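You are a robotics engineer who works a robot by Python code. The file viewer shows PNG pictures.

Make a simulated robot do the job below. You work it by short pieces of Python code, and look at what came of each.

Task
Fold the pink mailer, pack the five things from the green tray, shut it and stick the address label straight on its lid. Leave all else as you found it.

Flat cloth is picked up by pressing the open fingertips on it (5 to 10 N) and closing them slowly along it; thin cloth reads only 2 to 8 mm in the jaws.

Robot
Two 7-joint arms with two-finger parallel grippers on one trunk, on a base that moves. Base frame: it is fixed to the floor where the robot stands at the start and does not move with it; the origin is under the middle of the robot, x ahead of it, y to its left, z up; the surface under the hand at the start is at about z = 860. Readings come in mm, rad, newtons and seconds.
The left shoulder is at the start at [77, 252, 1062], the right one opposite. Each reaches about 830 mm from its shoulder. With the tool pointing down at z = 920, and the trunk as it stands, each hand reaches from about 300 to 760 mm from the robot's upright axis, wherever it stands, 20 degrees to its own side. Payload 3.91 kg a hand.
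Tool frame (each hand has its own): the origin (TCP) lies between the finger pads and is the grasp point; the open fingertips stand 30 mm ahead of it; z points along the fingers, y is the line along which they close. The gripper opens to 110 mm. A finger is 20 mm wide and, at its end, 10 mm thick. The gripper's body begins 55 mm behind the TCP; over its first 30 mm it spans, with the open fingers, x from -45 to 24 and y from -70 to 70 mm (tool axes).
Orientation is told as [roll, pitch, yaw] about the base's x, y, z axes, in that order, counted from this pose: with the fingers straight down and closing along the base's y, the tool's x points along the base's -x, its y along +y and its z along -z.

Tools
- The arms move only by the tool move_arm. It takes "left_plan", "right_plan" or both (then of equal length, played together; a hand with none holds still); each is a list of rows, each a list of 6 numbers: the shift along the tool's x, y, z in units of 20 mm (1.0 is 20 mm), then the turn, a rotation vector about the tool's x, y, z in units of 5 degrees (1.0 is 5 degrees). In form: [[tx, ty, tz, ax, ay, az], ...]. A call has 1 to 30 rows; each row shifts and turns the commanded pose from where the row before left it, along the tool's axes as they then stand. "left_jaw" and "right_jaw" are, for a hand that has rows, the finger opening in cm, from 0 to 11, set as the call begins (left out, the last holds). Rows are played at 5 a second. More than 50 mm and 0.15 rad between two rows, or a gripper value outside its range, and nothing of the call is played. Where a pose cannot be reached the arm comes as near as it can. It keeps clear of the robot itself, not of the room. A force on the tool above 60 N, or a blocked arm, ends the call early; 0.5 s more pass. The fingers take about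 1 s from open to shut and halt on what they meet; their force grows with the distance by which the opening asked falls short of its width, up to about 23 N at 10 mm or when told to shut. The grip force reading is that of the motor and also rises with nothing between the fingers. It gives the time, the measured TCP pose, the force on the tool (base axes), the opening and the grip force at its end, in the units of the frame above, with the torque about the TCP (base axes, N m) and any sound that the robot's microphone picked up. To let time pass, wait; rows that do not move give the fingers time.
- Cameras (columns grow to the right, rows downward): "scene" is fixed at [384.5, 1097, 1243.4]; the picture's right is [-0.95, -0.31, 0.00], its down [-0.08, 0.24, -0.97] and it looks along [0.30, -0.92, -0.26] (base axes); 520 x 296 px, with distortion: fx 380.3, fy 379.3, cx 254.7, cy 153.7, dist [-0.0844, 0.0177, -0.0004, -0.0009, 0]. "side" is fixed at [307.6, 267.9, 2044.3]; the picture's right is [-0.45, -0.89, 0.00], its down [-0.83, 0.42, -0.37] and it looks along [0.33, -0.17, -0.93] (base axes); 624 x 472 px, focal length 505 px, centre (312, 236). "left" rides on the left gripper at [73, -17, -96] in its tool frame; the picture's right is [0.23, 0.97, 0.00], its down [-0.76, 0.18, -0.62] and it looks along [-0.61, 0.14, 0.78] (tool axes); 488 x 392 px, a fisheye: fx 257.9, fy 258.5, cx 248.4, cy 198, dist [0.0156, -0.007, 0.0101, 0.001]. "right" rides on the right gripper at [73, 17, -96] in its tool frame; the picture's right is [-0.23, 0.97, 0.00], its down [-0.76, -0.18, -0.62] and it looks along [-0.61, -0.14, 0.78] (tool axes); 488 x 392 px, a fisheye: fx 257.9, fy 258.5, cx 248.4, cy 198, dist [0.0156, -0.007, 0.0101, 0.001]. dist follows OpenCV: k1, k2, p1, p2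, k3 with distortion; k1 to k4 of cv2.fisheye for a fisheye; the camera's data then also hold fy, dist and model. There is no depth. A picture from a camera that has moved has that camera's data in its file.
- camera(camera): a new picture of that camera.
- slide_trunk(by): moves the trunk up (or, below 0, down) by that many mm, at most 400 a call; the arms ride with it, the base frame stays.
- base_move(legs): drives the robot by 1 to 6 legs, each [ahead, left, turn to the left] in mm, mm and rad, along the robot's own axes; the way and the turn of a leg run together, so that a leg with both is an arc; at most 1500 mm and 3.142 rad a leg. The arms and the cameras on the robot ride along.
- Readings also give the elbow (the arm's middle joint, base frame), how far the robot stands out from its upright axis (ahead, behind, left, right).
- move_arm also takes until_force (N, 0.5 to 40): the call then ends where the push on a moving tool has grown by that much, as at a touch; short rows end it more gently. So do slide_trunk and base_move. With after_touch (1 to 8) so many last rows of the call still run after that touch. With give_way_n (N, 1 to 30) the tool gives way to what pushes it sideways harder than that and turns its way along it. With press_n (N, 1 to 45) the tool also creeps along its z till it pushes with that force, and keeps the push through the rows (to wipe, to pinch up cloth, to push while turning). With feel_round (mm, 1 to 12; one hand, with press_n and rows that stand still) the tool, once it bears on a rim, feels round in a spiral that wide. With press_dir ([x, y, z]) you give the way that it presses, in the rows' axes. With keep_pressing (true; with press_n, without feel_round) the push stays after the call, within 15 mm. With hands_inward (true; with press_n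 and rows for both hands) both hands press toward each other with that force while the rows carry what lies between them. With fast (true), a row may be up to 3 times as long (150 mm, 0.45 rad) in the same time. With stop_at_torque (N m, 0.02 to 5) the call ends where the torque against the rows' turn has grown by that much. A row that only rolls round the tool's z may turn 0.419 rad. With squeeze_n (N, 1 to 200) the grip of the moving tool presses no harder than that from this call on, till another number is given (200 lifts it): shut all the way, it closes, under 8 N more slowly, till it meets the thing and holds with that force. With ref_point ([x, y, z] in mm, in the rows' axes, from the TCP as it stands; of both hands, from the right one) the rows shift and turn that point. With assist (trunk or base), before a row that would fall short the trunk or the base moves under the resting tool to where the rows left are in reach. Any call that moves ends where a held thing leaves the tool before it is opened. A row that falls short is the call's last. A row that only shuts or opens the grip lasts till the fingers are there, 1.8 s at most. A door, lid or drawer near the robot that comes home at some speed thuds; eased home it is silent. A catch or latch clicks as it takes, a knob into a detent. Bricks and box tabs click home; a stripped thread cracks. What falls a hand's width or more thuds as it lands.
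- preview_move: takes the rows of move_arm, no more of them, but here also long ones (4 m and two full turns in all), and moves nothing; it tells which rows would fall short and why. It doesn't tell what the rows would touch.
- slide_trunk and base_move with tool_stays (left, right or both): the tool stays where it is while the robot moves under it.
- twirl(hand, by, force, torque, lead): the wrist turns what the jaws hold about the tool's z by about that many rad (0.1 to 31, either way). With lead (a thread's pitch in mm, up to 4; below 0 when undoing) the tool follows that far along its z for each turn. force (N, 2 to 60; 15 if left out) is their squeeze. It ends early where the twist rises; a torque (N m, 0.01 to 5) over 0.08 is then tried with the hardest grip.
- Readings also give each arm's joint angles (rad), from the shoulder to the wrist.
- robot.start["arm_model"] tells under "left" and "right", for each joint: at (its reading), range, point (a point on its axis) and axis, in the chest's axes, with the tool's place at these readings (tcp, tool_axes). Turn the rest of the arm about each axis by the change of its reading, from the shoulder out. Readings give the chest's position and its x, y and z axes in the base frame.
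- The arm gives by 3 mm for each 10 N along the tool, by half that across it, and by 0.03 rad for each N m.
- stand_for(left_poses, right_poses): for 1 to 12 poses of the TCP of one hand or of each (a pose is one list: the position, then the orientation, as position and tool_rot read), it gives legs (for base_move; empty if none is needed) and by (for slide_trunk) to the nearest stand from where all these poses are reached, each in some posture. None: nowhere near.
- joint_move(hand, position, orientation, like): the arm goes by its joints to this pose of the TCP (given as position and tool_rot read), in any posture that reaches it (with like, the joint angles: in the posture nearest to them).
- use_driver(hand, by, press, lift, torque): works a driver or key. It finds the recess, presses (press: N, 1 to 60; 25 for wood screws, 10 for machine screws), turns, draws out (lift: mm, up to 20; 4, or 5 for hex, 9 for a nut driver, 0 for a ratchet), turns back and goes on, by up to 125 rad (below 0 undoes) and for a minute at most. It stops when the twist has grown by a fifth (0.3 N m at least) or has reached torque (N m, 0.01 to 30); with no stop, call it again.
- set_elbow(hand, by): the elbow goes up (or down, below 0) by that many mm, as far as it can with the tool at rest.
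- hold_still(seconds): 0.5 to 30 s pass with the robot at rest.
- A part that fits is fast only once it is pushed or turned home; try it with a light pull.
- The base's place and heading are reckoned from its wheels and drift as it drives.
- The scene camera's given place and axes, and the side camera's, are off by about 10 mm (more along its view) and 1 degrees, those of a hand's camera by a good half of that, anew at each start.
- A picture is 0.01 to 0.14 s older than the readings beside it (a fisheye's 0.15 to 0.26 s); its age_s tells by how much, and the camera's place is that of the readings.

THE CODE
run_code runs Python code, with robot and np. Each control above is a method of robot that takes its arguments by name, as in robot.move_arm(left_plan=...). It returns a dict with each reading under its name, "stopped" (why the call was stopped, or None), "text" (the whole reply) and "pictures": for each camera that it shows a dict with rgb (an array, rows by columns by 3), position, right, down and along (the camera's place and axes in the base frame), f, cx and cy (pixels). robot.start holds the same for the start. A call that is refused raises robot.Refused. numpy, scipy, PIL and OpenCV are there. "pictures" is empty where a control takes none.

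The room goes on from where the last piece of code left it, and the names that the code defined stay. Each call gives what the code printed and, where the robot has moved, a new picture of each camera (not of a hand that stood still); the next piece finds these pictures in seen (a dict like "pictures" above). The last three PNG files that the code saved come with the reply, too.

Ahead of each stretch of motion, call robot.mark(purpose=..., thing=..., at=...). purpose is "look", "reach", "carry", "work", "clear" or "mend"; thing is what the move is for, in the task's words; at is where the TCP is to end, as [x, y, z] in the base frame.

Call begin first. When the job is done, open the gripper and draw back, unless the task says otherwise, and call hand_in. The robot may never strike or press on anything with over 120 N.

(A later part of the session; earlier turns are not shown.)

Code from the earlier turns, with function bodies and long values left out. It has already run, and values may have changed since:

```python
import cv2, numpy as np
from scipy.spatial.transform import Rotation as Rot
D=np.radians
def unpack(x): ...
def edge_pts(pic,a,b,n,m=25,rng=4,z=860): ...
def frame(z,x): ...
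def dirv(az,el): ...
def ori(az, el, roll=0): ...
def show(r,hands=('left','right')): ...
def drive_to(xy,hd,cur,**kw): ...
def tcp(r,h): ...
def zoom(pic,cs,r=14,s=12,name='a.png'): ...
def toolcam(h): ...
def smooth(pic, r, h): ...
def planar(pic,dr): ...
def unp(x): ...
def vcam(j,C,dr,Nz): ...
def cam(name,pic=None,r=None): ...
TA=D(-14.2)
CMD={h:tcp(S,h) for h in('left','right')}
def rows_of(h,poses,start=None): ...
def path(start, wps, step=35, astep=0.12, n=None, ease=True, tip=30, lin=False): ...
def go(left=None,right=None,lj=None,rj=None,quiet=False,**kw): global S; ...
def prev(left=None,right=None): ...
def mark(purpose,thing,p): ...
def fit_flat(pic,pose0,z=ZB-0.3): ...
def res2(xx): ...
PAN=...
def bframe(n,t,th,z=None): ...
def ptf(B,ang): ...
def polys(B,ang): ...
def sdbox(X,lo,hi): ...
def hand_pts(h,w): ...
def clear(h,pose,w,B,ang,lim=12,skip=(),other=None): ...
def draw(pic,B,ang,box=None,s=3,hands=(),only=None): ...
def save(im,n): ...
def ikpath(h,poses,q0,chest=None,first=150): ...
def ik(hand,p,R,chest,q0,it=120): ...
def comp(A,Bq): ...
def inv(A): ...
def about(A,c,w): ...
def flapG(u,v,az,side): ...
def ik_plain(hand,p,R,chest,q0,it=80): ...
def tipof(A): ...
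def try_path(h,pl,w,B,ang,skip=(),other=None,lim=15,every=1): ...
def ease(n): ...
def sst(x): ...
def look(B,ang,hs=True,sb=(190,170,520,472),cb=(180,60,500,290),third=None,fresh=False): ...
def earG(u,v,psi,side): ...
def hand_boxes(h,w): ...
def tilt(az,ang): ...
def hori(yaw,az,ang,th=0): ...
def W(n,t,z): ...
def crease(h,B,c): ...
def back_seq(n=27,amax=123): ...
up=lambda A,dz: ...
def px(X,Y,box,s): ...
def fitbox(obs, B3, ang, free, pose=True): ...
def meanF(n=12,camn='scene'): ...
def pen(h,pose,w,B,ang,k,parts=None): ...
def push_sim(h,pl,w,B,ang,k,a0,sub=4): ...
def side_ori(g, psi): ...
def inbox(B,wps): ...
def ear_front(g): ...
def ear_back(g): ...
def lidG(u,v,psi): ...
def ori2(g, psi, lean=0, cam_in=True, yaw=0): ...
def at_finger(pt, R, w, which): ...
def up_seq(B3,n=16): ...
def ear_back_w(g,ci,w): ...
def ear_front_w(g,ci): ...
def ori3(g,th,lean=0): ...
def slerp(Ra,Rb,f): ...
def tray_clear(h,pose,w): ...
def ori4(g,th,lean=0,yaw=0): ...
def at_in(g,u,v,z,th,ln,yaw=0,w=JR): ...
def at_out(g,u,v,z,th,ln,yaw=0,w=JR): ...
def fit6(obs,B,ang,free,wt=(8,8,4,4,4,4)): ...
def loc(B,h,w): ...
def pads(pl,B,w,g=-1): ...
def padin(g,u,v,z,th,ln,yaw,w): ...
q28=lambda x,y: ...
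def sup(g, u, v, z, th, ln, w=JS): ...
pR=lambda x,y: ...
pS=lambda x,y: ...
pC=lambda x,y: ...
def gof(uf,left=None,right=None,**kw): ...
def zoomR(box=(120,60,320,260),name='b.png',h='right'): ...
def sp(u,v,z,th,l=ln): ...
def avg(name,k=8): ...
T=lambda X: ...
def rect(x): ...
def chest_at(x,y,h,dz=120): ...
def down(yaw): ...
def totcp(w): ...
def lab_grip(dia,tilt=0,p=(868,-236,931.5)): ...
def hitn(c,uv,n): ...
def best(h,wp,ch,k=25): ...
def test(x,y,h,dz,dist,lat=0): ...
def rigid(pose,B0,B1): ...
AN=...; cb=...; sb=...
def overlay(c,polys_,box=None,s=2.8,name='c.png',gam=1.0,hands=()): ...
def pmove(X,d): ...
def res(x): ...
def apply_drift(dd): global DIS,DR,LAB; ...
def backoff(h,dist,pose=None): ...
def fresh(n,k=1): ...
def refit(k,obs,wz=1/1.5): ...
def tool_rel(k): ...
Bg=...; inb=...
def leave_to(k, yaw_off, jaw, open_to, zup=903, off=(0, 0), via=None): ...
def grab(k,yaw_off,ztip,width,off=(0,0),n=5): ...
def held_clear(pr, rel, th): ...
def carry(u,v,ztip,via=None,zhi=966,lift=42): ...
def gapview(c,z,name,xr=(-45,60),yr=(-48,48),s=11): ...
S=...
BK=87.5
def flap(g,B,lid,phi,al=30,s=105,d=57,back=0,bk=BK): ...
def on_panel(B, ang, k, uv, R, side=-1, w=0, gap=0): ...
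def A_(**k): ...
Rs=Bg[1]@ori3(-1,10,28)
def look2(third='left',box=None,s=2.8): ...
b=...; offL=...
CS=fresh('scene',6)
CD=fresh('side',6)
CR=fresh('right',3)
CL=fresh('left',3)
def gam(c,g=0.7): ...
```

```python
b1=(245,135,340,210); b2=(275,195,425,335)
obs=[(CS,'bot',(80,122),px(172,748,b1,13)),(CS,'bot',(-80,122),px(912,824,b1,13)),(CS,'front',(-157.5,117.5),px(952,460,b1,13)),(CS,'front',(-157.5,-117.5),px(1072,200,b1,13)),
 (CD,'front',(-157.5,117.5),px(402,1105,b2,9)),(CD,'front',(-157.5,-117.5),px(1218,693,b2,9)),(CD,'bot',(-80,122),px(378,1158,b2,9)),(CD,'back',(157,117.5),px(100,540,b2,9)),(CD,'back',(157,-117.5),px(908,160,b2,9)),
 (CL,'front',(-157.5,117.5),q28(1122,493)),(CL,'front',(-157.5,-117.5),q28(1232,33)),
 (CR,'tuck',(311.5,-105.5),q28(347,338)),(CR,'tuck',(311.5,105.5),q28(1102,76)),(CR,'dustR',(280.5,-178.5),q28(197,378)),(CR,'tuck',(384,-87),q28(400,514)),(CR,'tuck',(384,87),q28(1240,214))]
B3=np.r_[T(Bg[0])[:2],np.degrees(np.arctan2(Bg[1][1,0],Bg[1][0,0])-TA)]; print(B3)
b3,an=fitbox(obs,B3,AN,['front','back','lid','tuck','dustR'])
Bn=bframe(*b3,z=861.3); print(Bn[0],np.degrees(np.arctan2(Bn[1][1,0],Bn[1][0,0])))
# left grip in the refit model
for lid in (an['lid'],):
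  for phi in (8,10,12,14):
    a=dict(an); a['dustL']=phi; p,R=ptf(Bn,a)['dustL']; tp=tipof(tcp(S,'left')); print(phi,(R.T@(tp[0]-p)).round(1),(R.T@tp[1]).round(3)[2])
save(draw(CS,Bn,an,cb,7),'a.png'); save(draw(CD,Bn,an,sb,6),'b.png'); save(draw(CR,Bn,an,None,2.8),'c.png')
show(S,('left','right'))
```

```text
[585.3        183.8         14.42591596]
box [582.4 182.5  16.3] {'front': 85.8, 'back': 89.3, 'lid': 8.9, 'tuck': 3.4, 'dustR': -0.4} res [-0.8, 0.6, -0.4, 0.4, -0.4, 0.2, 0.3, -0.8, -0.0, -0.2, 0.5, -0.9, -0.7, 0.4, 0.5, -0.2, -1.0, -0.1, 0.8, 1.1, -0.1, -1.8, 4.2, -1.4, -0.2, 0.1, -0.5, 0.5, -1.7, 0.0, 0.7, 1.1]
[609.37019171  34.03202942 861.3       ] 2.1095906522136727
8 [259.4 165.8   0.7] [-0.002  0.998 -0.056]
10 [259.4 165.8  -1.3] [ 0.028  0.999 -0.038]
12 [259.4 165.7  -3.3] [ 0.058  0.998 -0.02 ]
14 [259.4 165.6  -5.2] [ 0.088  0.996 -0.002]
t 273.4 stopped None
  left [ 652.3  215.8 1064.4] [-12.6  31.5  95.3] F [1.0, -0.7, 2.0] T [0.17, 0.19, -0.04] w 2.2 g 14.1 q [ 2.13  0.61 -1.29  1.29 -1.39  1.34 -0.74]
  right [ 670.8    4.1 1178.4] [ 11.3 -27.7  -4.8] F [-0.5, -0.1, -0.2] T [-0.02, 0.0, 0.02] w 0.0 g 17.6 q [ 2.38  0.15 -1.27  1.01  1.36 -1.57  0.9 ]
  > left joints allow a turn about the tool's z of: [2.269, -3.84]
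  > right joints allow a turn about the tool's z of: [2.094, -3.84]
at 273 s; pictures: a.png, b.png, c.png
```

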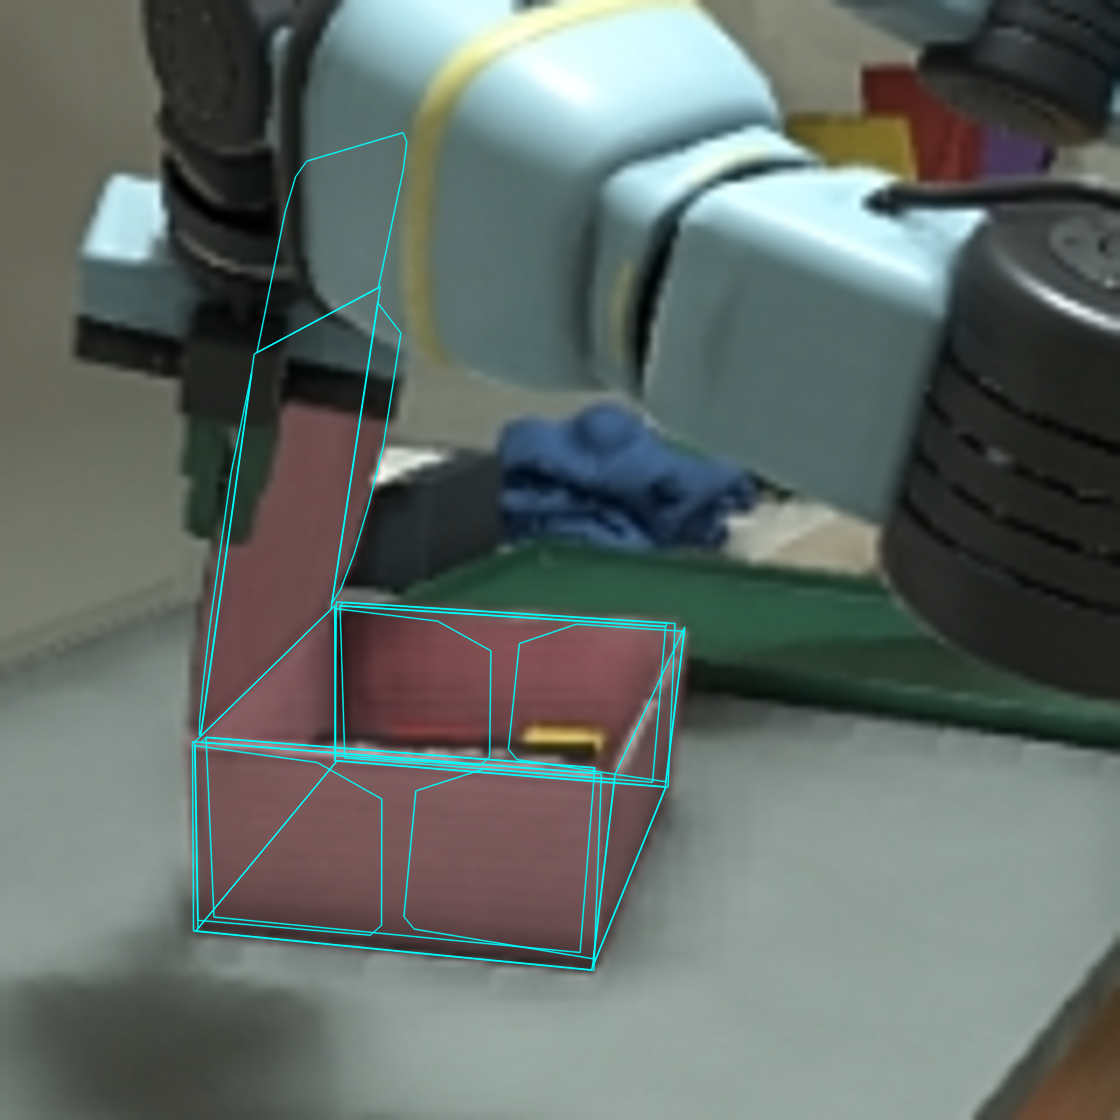

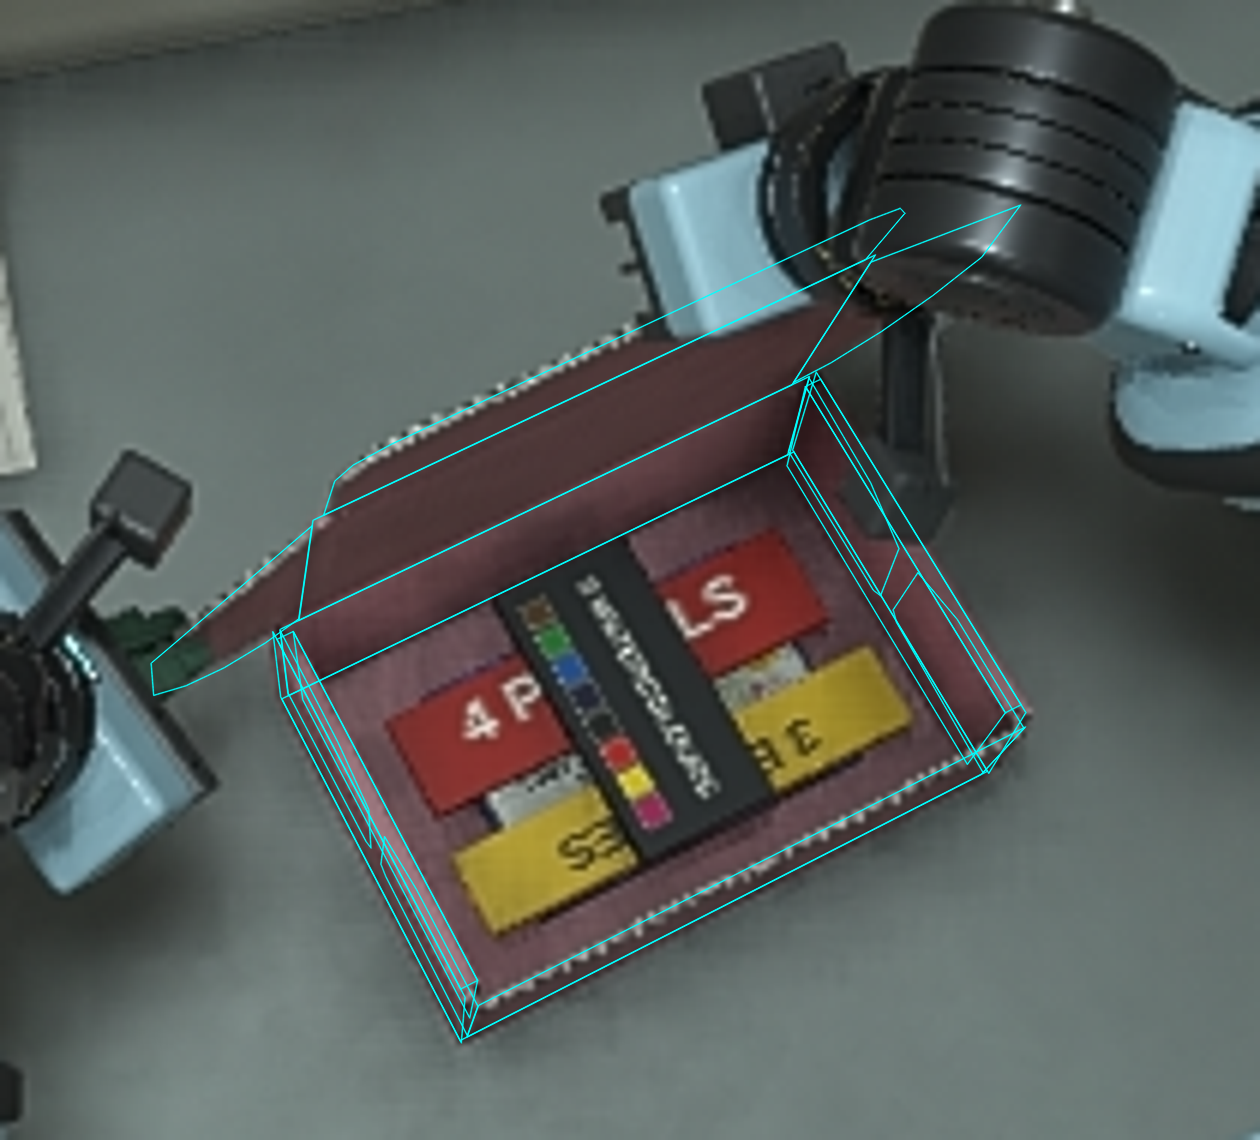

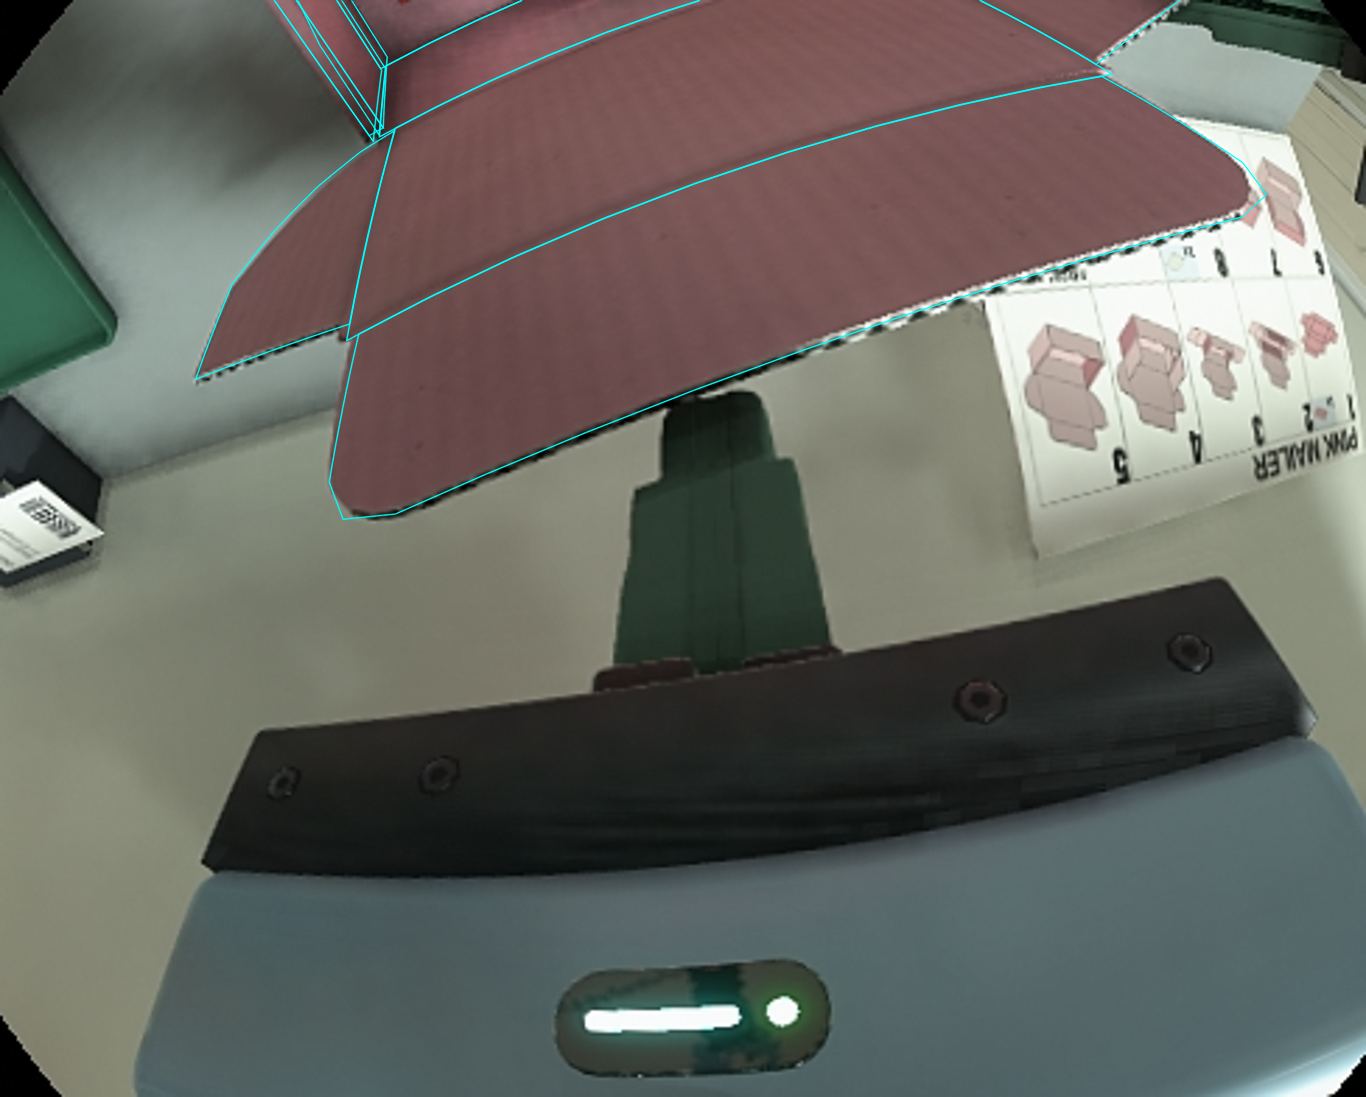

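```python
Bg_old=Bg
Bg=bframe(582.7,182.6,16.1,z=861.3); BK=89.0
AN.update(front=86.2,back=BK,lid=9.6,dustL=11,dustR=0,tuck=2)
def flap(g,B,lid,phi,al=30,s=105,d=57,back=0,bk=None):
    k='dustL' if g>0 else 'dustR'
    p,R=ptf(B,{'back':BK if bk is None else bk,'lid':lid,k:phi})[k]
    z=-np.array([np.cos(D(al)),g*np.sin(D(al)),0]); x=g*np.array([np.sin(D(al)),-g*np.cos(D(al)),0])
    return (p+R@(np.array([157+s,g*(109.5+d),0])-back*z),R@frame(z,x))
offL=comp(inv(totcp([flap(1,Bg,9.6,11)])[0]),CMD['left']); print(offL[0].round(1),Rot.from_matrix(offL[1]).as_rotvec(degrees=True).round(1))
print('now',(Bg[1].T@(tipof(CMD['right'])[0]-Bg[0])).round(1))
st=[on_panel(Bg,A_(tuck=a),'tuck',(363.5,-25),Rs) for a in (4,15,30,45,60,75,90,105,120)]
for p,R in st: print((Bg[1].T@(p-Bg[0])).round(1))
pr=path(CMD['right'],st,step=9)
print(len(pr)); r=prev(right=pr)
for a,q in zip((4,15,30,45,60,75,90,105,120),totcp(st)): print(a,clear('right',q,0,Bg,A_(tuck=a),lim=25,other=('left',CMD['left'],2))[:4])
```

```text
[ 0.1 -1.9  2.9] [2.1 0.9 2. ]
now [ 72.1 -26.6 292. ]
[ 56.1 -21.3 287.2]
[ 46.6 -19.7 284.7]
[ 34.9 -18.4 278.2]
[ 25.2 -17.7 268.8]
[ 18.4 -17.4 257.1]
[ 14.8 -17.3 244. ]
[ 14.6 -17.5 230.3]
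[ 13.9 -17.4 214.9]
[  8.  -16.8 196.4]
18
every row is in reach
4 [(-5, 'tuck', 'f+'), (-5, 'tuck', 'f-'), (2, 'tuck', 'F-'), (4, 'tuck', 'F+')]
15 [(-1, 'tuck', 'f+'), (-1, 'tuck', 'f-'), (2, 'tuck', 'F-'), (4, 'tuck', 'F+')]
30 [(1, 'tuck', 'f-'), (2, 'tuck', 'f+'), (5, 'tuck', 'F-'), (7, 'tuck', 'F+')]
45 [(2, 'tuck', 'f-'), (3, 'tuck', 'f+'), (10, 'tuck', 'F-'), (12, 'tuck', 'F+')]
60 [(3, 'tuck', 'f-'), (4, 'tuck', 'f+'), (15, 'tuck', 'F-'), (18, 'tuck', 'F+')]
75 [(2, 'tuck', 'f-'), (3, 'tuck', 'f+'), (20, 'tuck', 'F-'), (22, 'tuck', 'F+')]
90 [(2, 'tuck', 'f-'), (3, 'tuck', 'f+'), (23, 'tuck', 'F-')]
105 [(0, 'tuck', 'f-'), (1, 'tuck', 'f+'), (24, 'tuck', 'F-')]
120 [(1, 'tuck', 'f+'), (1, 'tuck', 'f-'), (24, 'tuck', 'F-')]
at 273 s; pictures: scene, side
```

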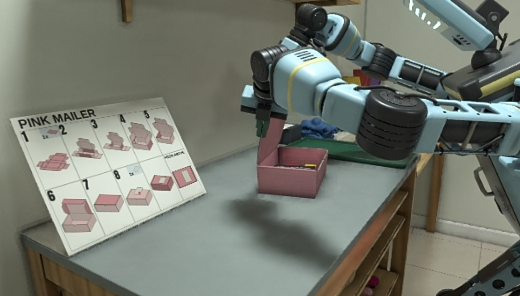

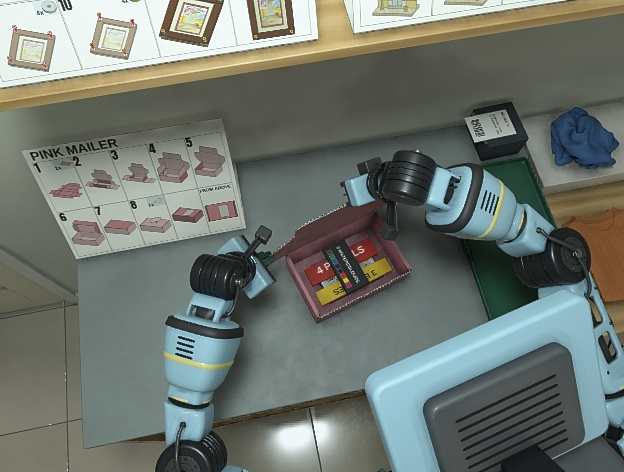

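```python
mark('work','tuck flap of the pink mailer',pr[-1][0])
go(right=pr+[pr[-1]]*2); show(S,('left',))
AN['tuck']=120
look2('right')
```

```text
right off plan [-1.7 -3.1 14.7] 1.85
t 277.9 stopped None
  right [ 601.8   10.3 1098.5] [  9.6 -28.1  -5.1] F [-8.4, -6.3, 26.9] T [-0.88, 0.14, -0.34] w 0.0 g 18.0 q [ 2.26  0.32 -1.34  1.52  1.3  -1.57  1.25]
  > right joints allow a turn about the tool's z of: [2.094, -4.189]
t 277.9 stopped None
  left [ 654.1  214.8 1060.7] [-14.   31.5  94.7] F [2.1, 2.5, -6.1] T [0.17, -0.45, -0.1] w 15.8 g 13.9 q [ 2.12  0.62 -1.29  1.31 -1.41  1.32 -0.74]
  > right joints allow a turn about the tool's z of: [2.094, -4.189]
at 278 s; pictures: scene, right, left, side, a.png, b.png, c.png
```

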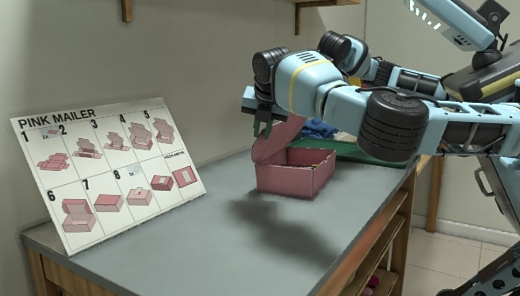

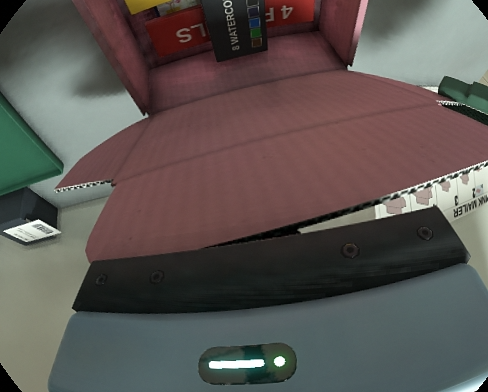

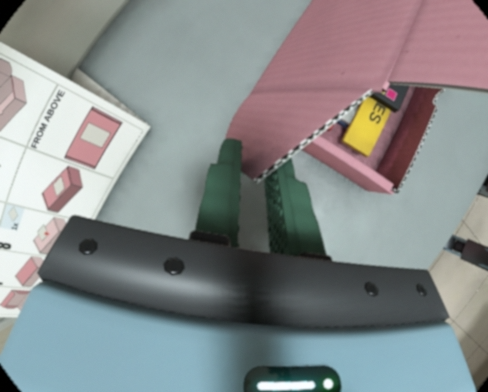

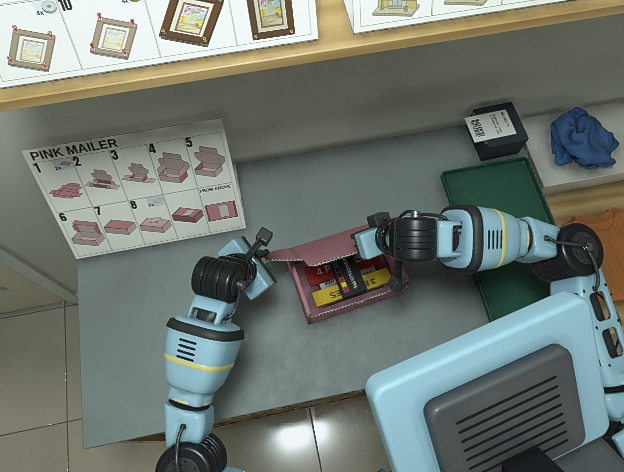

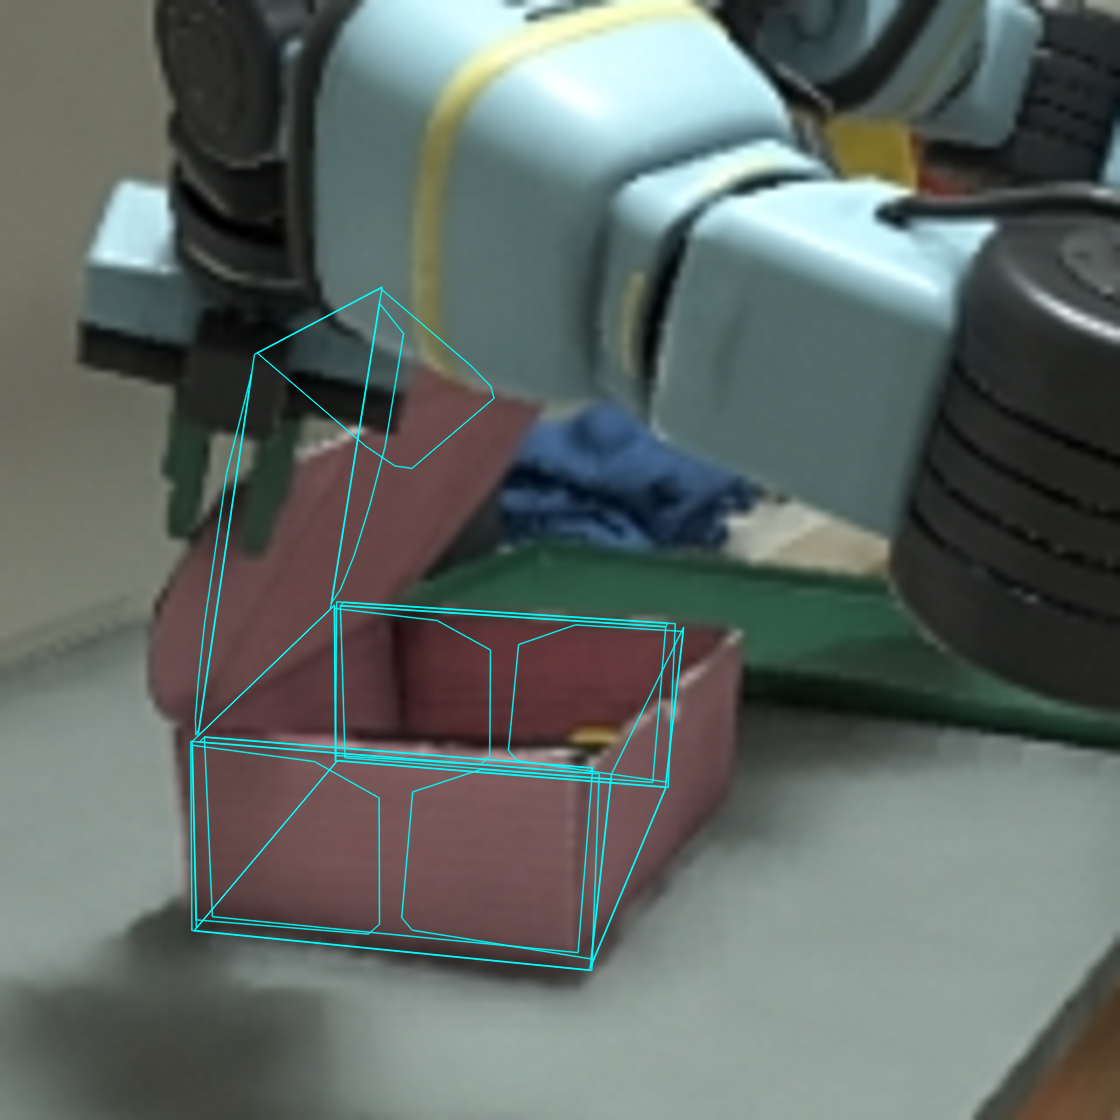

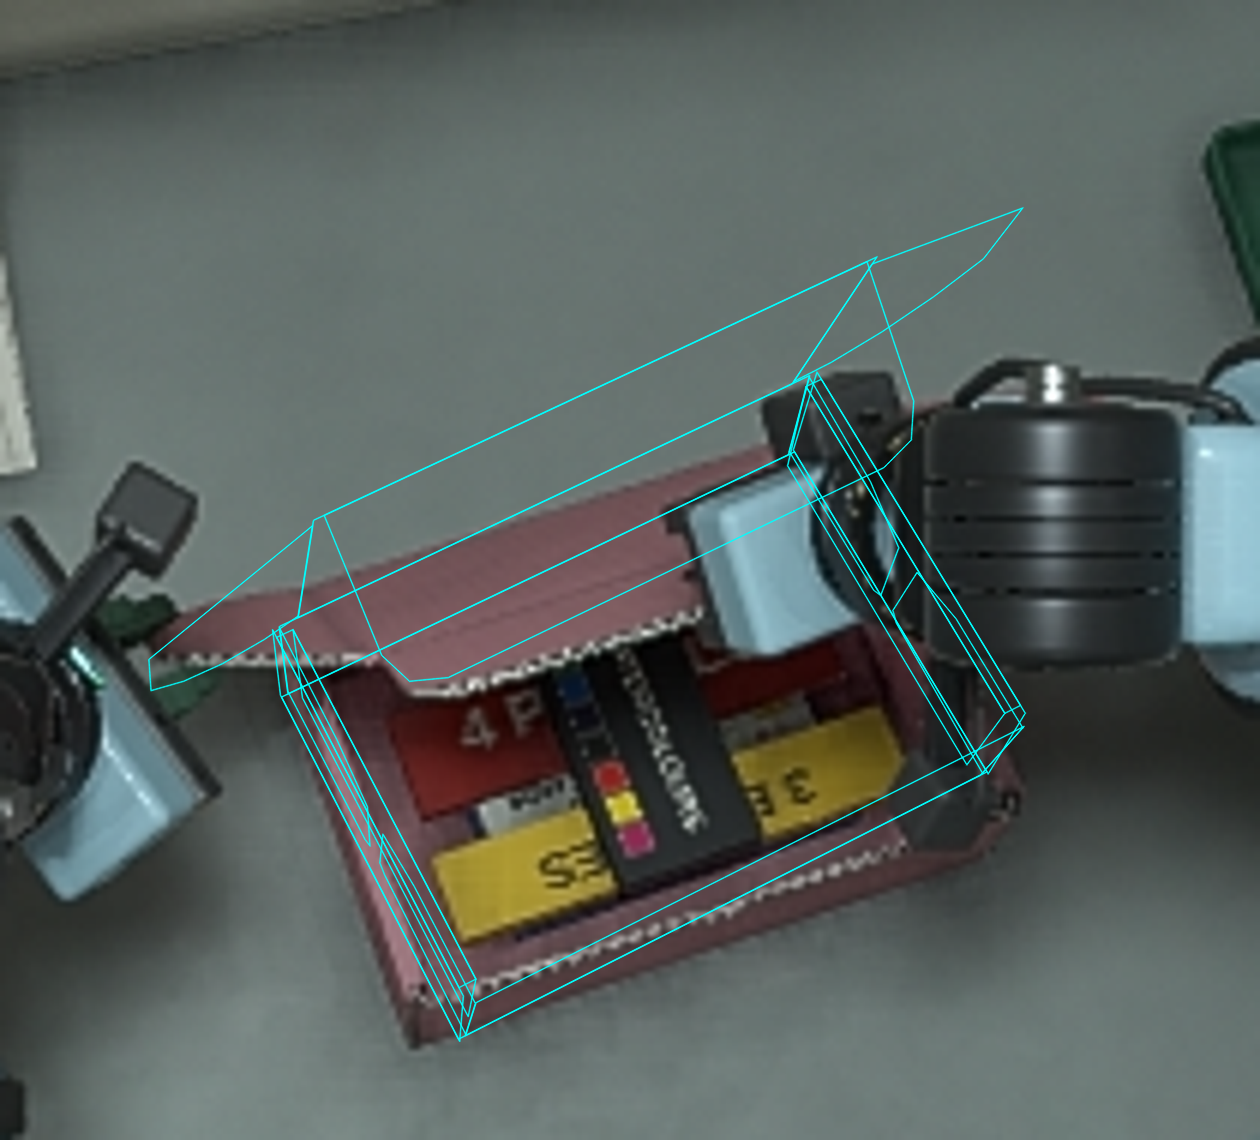

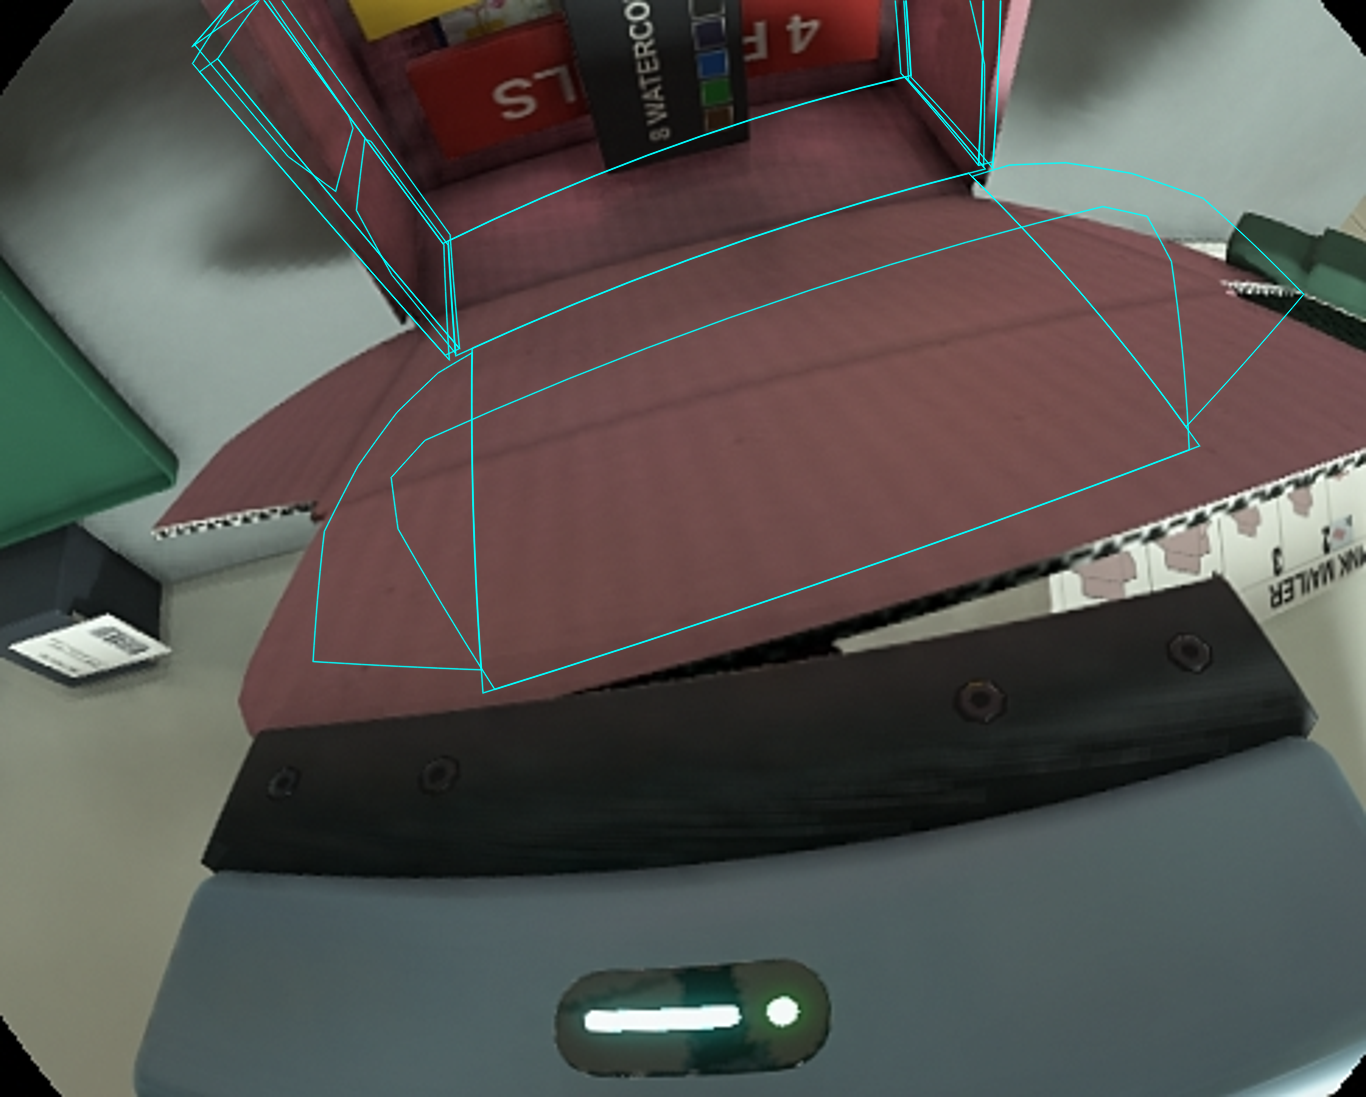

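```python
CS=fresh('scene',6); CD=fresh('side',6); CR=fresh('right',3); CL=fresh('left',3)
obs=[(CS,'bot',(-80,122),px(576,985,cb,7)),(CS,'bot',(80,122),px(188,940,cb,7)),(CS,'front',(-157.5,-117.5),px(738,635,cb,7)),
 (CD,'front',(-157.5,117.5),px(425,998,sb,6)),(CD,'bot',(-80,122),px(414,1046,sb,6)),(CD,'tuck',(384,87),px(455,692,sb,6)),(CD,'dustL',(280.5,178.5),px(152,660,sb,6)),(CD,'dustL',(304,109.5),px(378,660,sb,6)),
 (CR,'tuck',(311.5,-105.5),q28(325,515)),(CR,'tuck',(311.5,105.5),q28(1228,288)),(CR,'dustR',(280.5,-178.5),q28(155,533)),(CR,'back',(157,-117.5),q28(402,322)),(CR,'back',(157,117.5),q28(980,192)),
 (CL,'dustL',(280.5,178.5),np.array([260,180.])),(CL,'front',(-157.5,117.5),np.array([397,191.]))]
b3,an=fitbox(obs,np.array([577,188,8.]),A_(lid=33,tuck=3,dustL=-10),['front','back','lid','tuck','dustR','dustL'])
Bn=bframe(*b3,z=861.3); print(Bn[0],np.degrees(np.arctan2(Bn[1][1,0],Bn[1][0,0])))
save(draw(CS,Bn,an,cb,7),'a.png'); save(draw(CD,Bn,an,sb,6),'b.png'); save(draw(CR,Bn,an,None,2.8),'c.png')
print(S['text'])
```

```text
box [570.  184.3   8.2] {'front': 86.2, 'back': 88.0, 'lid': 31.7, 'tuck': 2.4, 'dustR': -0.0, 'dustL': -16.5} res [-0.9, -0.2, -0.4, -2.2, 0.1, 0.7, 1.0, 1.8, 0.2, 0.2, 3.4, -0.3, 0.8, -0.5, -1.9, 0.4, -0.1, 0.5, -1.7, -1.5, -3.2, 0.8, 3.5, 0.1, -3.5, -3.8, -1.3, 1.9, -1.3, -0.0]
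[597.81640399  38.86232525 861.3       ] -5.9504757282741405
time_s: 277.9
left_position: [654.1, 214.8, 1060.7]
left_tool_rot: [-0.245, 0.549, 1.653]
left_contact_force: [2.1, 2.5, -6.1]
left_mean force: [1.4, 0.7, -6.25]
left_ft_torque: [0.17, -0.45, -0.1]
left_width: 15.8
left_finger_force: 13.9
left_joint angles: [2.124, 0.621, -1.286, 1.309, -1.407, 1.319, -0.738]
left_elbow: [354.8, 465.3, 1125.2]
right_position: [601.8, 10.3, 1098.5]
right_tool_rot: [0.167, -0.491, -0.089]
right_contact_force: [-8.4, -6.3, 26.9]
right_mean force: [-7.46, -5.36, 28.77]
right_ft_torque: [-0.88, 0.14, -0.34]
right_width: 0.0
right_finger_force: 18.0
right_joint angles: [2.258, 0.318, -1.337, 1.524, 1.302, -1.569, 1.246]
right_elbow: [394.0, -284.0, 1168.7]
right joints allow a turn about the tool's z of: [2.094, -4.189]
trunk travel left (down, up): [-369.0, 146.0]
robot x, y, heading: [0.8, 37.5, 0.01]
stands out: [693.0, 302.0, 498.0, 399.0]
chest position: [54.5, 40.4, 1114.7]
chest axes: [[0.8724, 0.0122, -0.4887], [-0.014, 0.9999, 0.0], [0.4886, 0.0068, 0.8725]]
at 278 s; pictures: a.png, b.png, c.png
```

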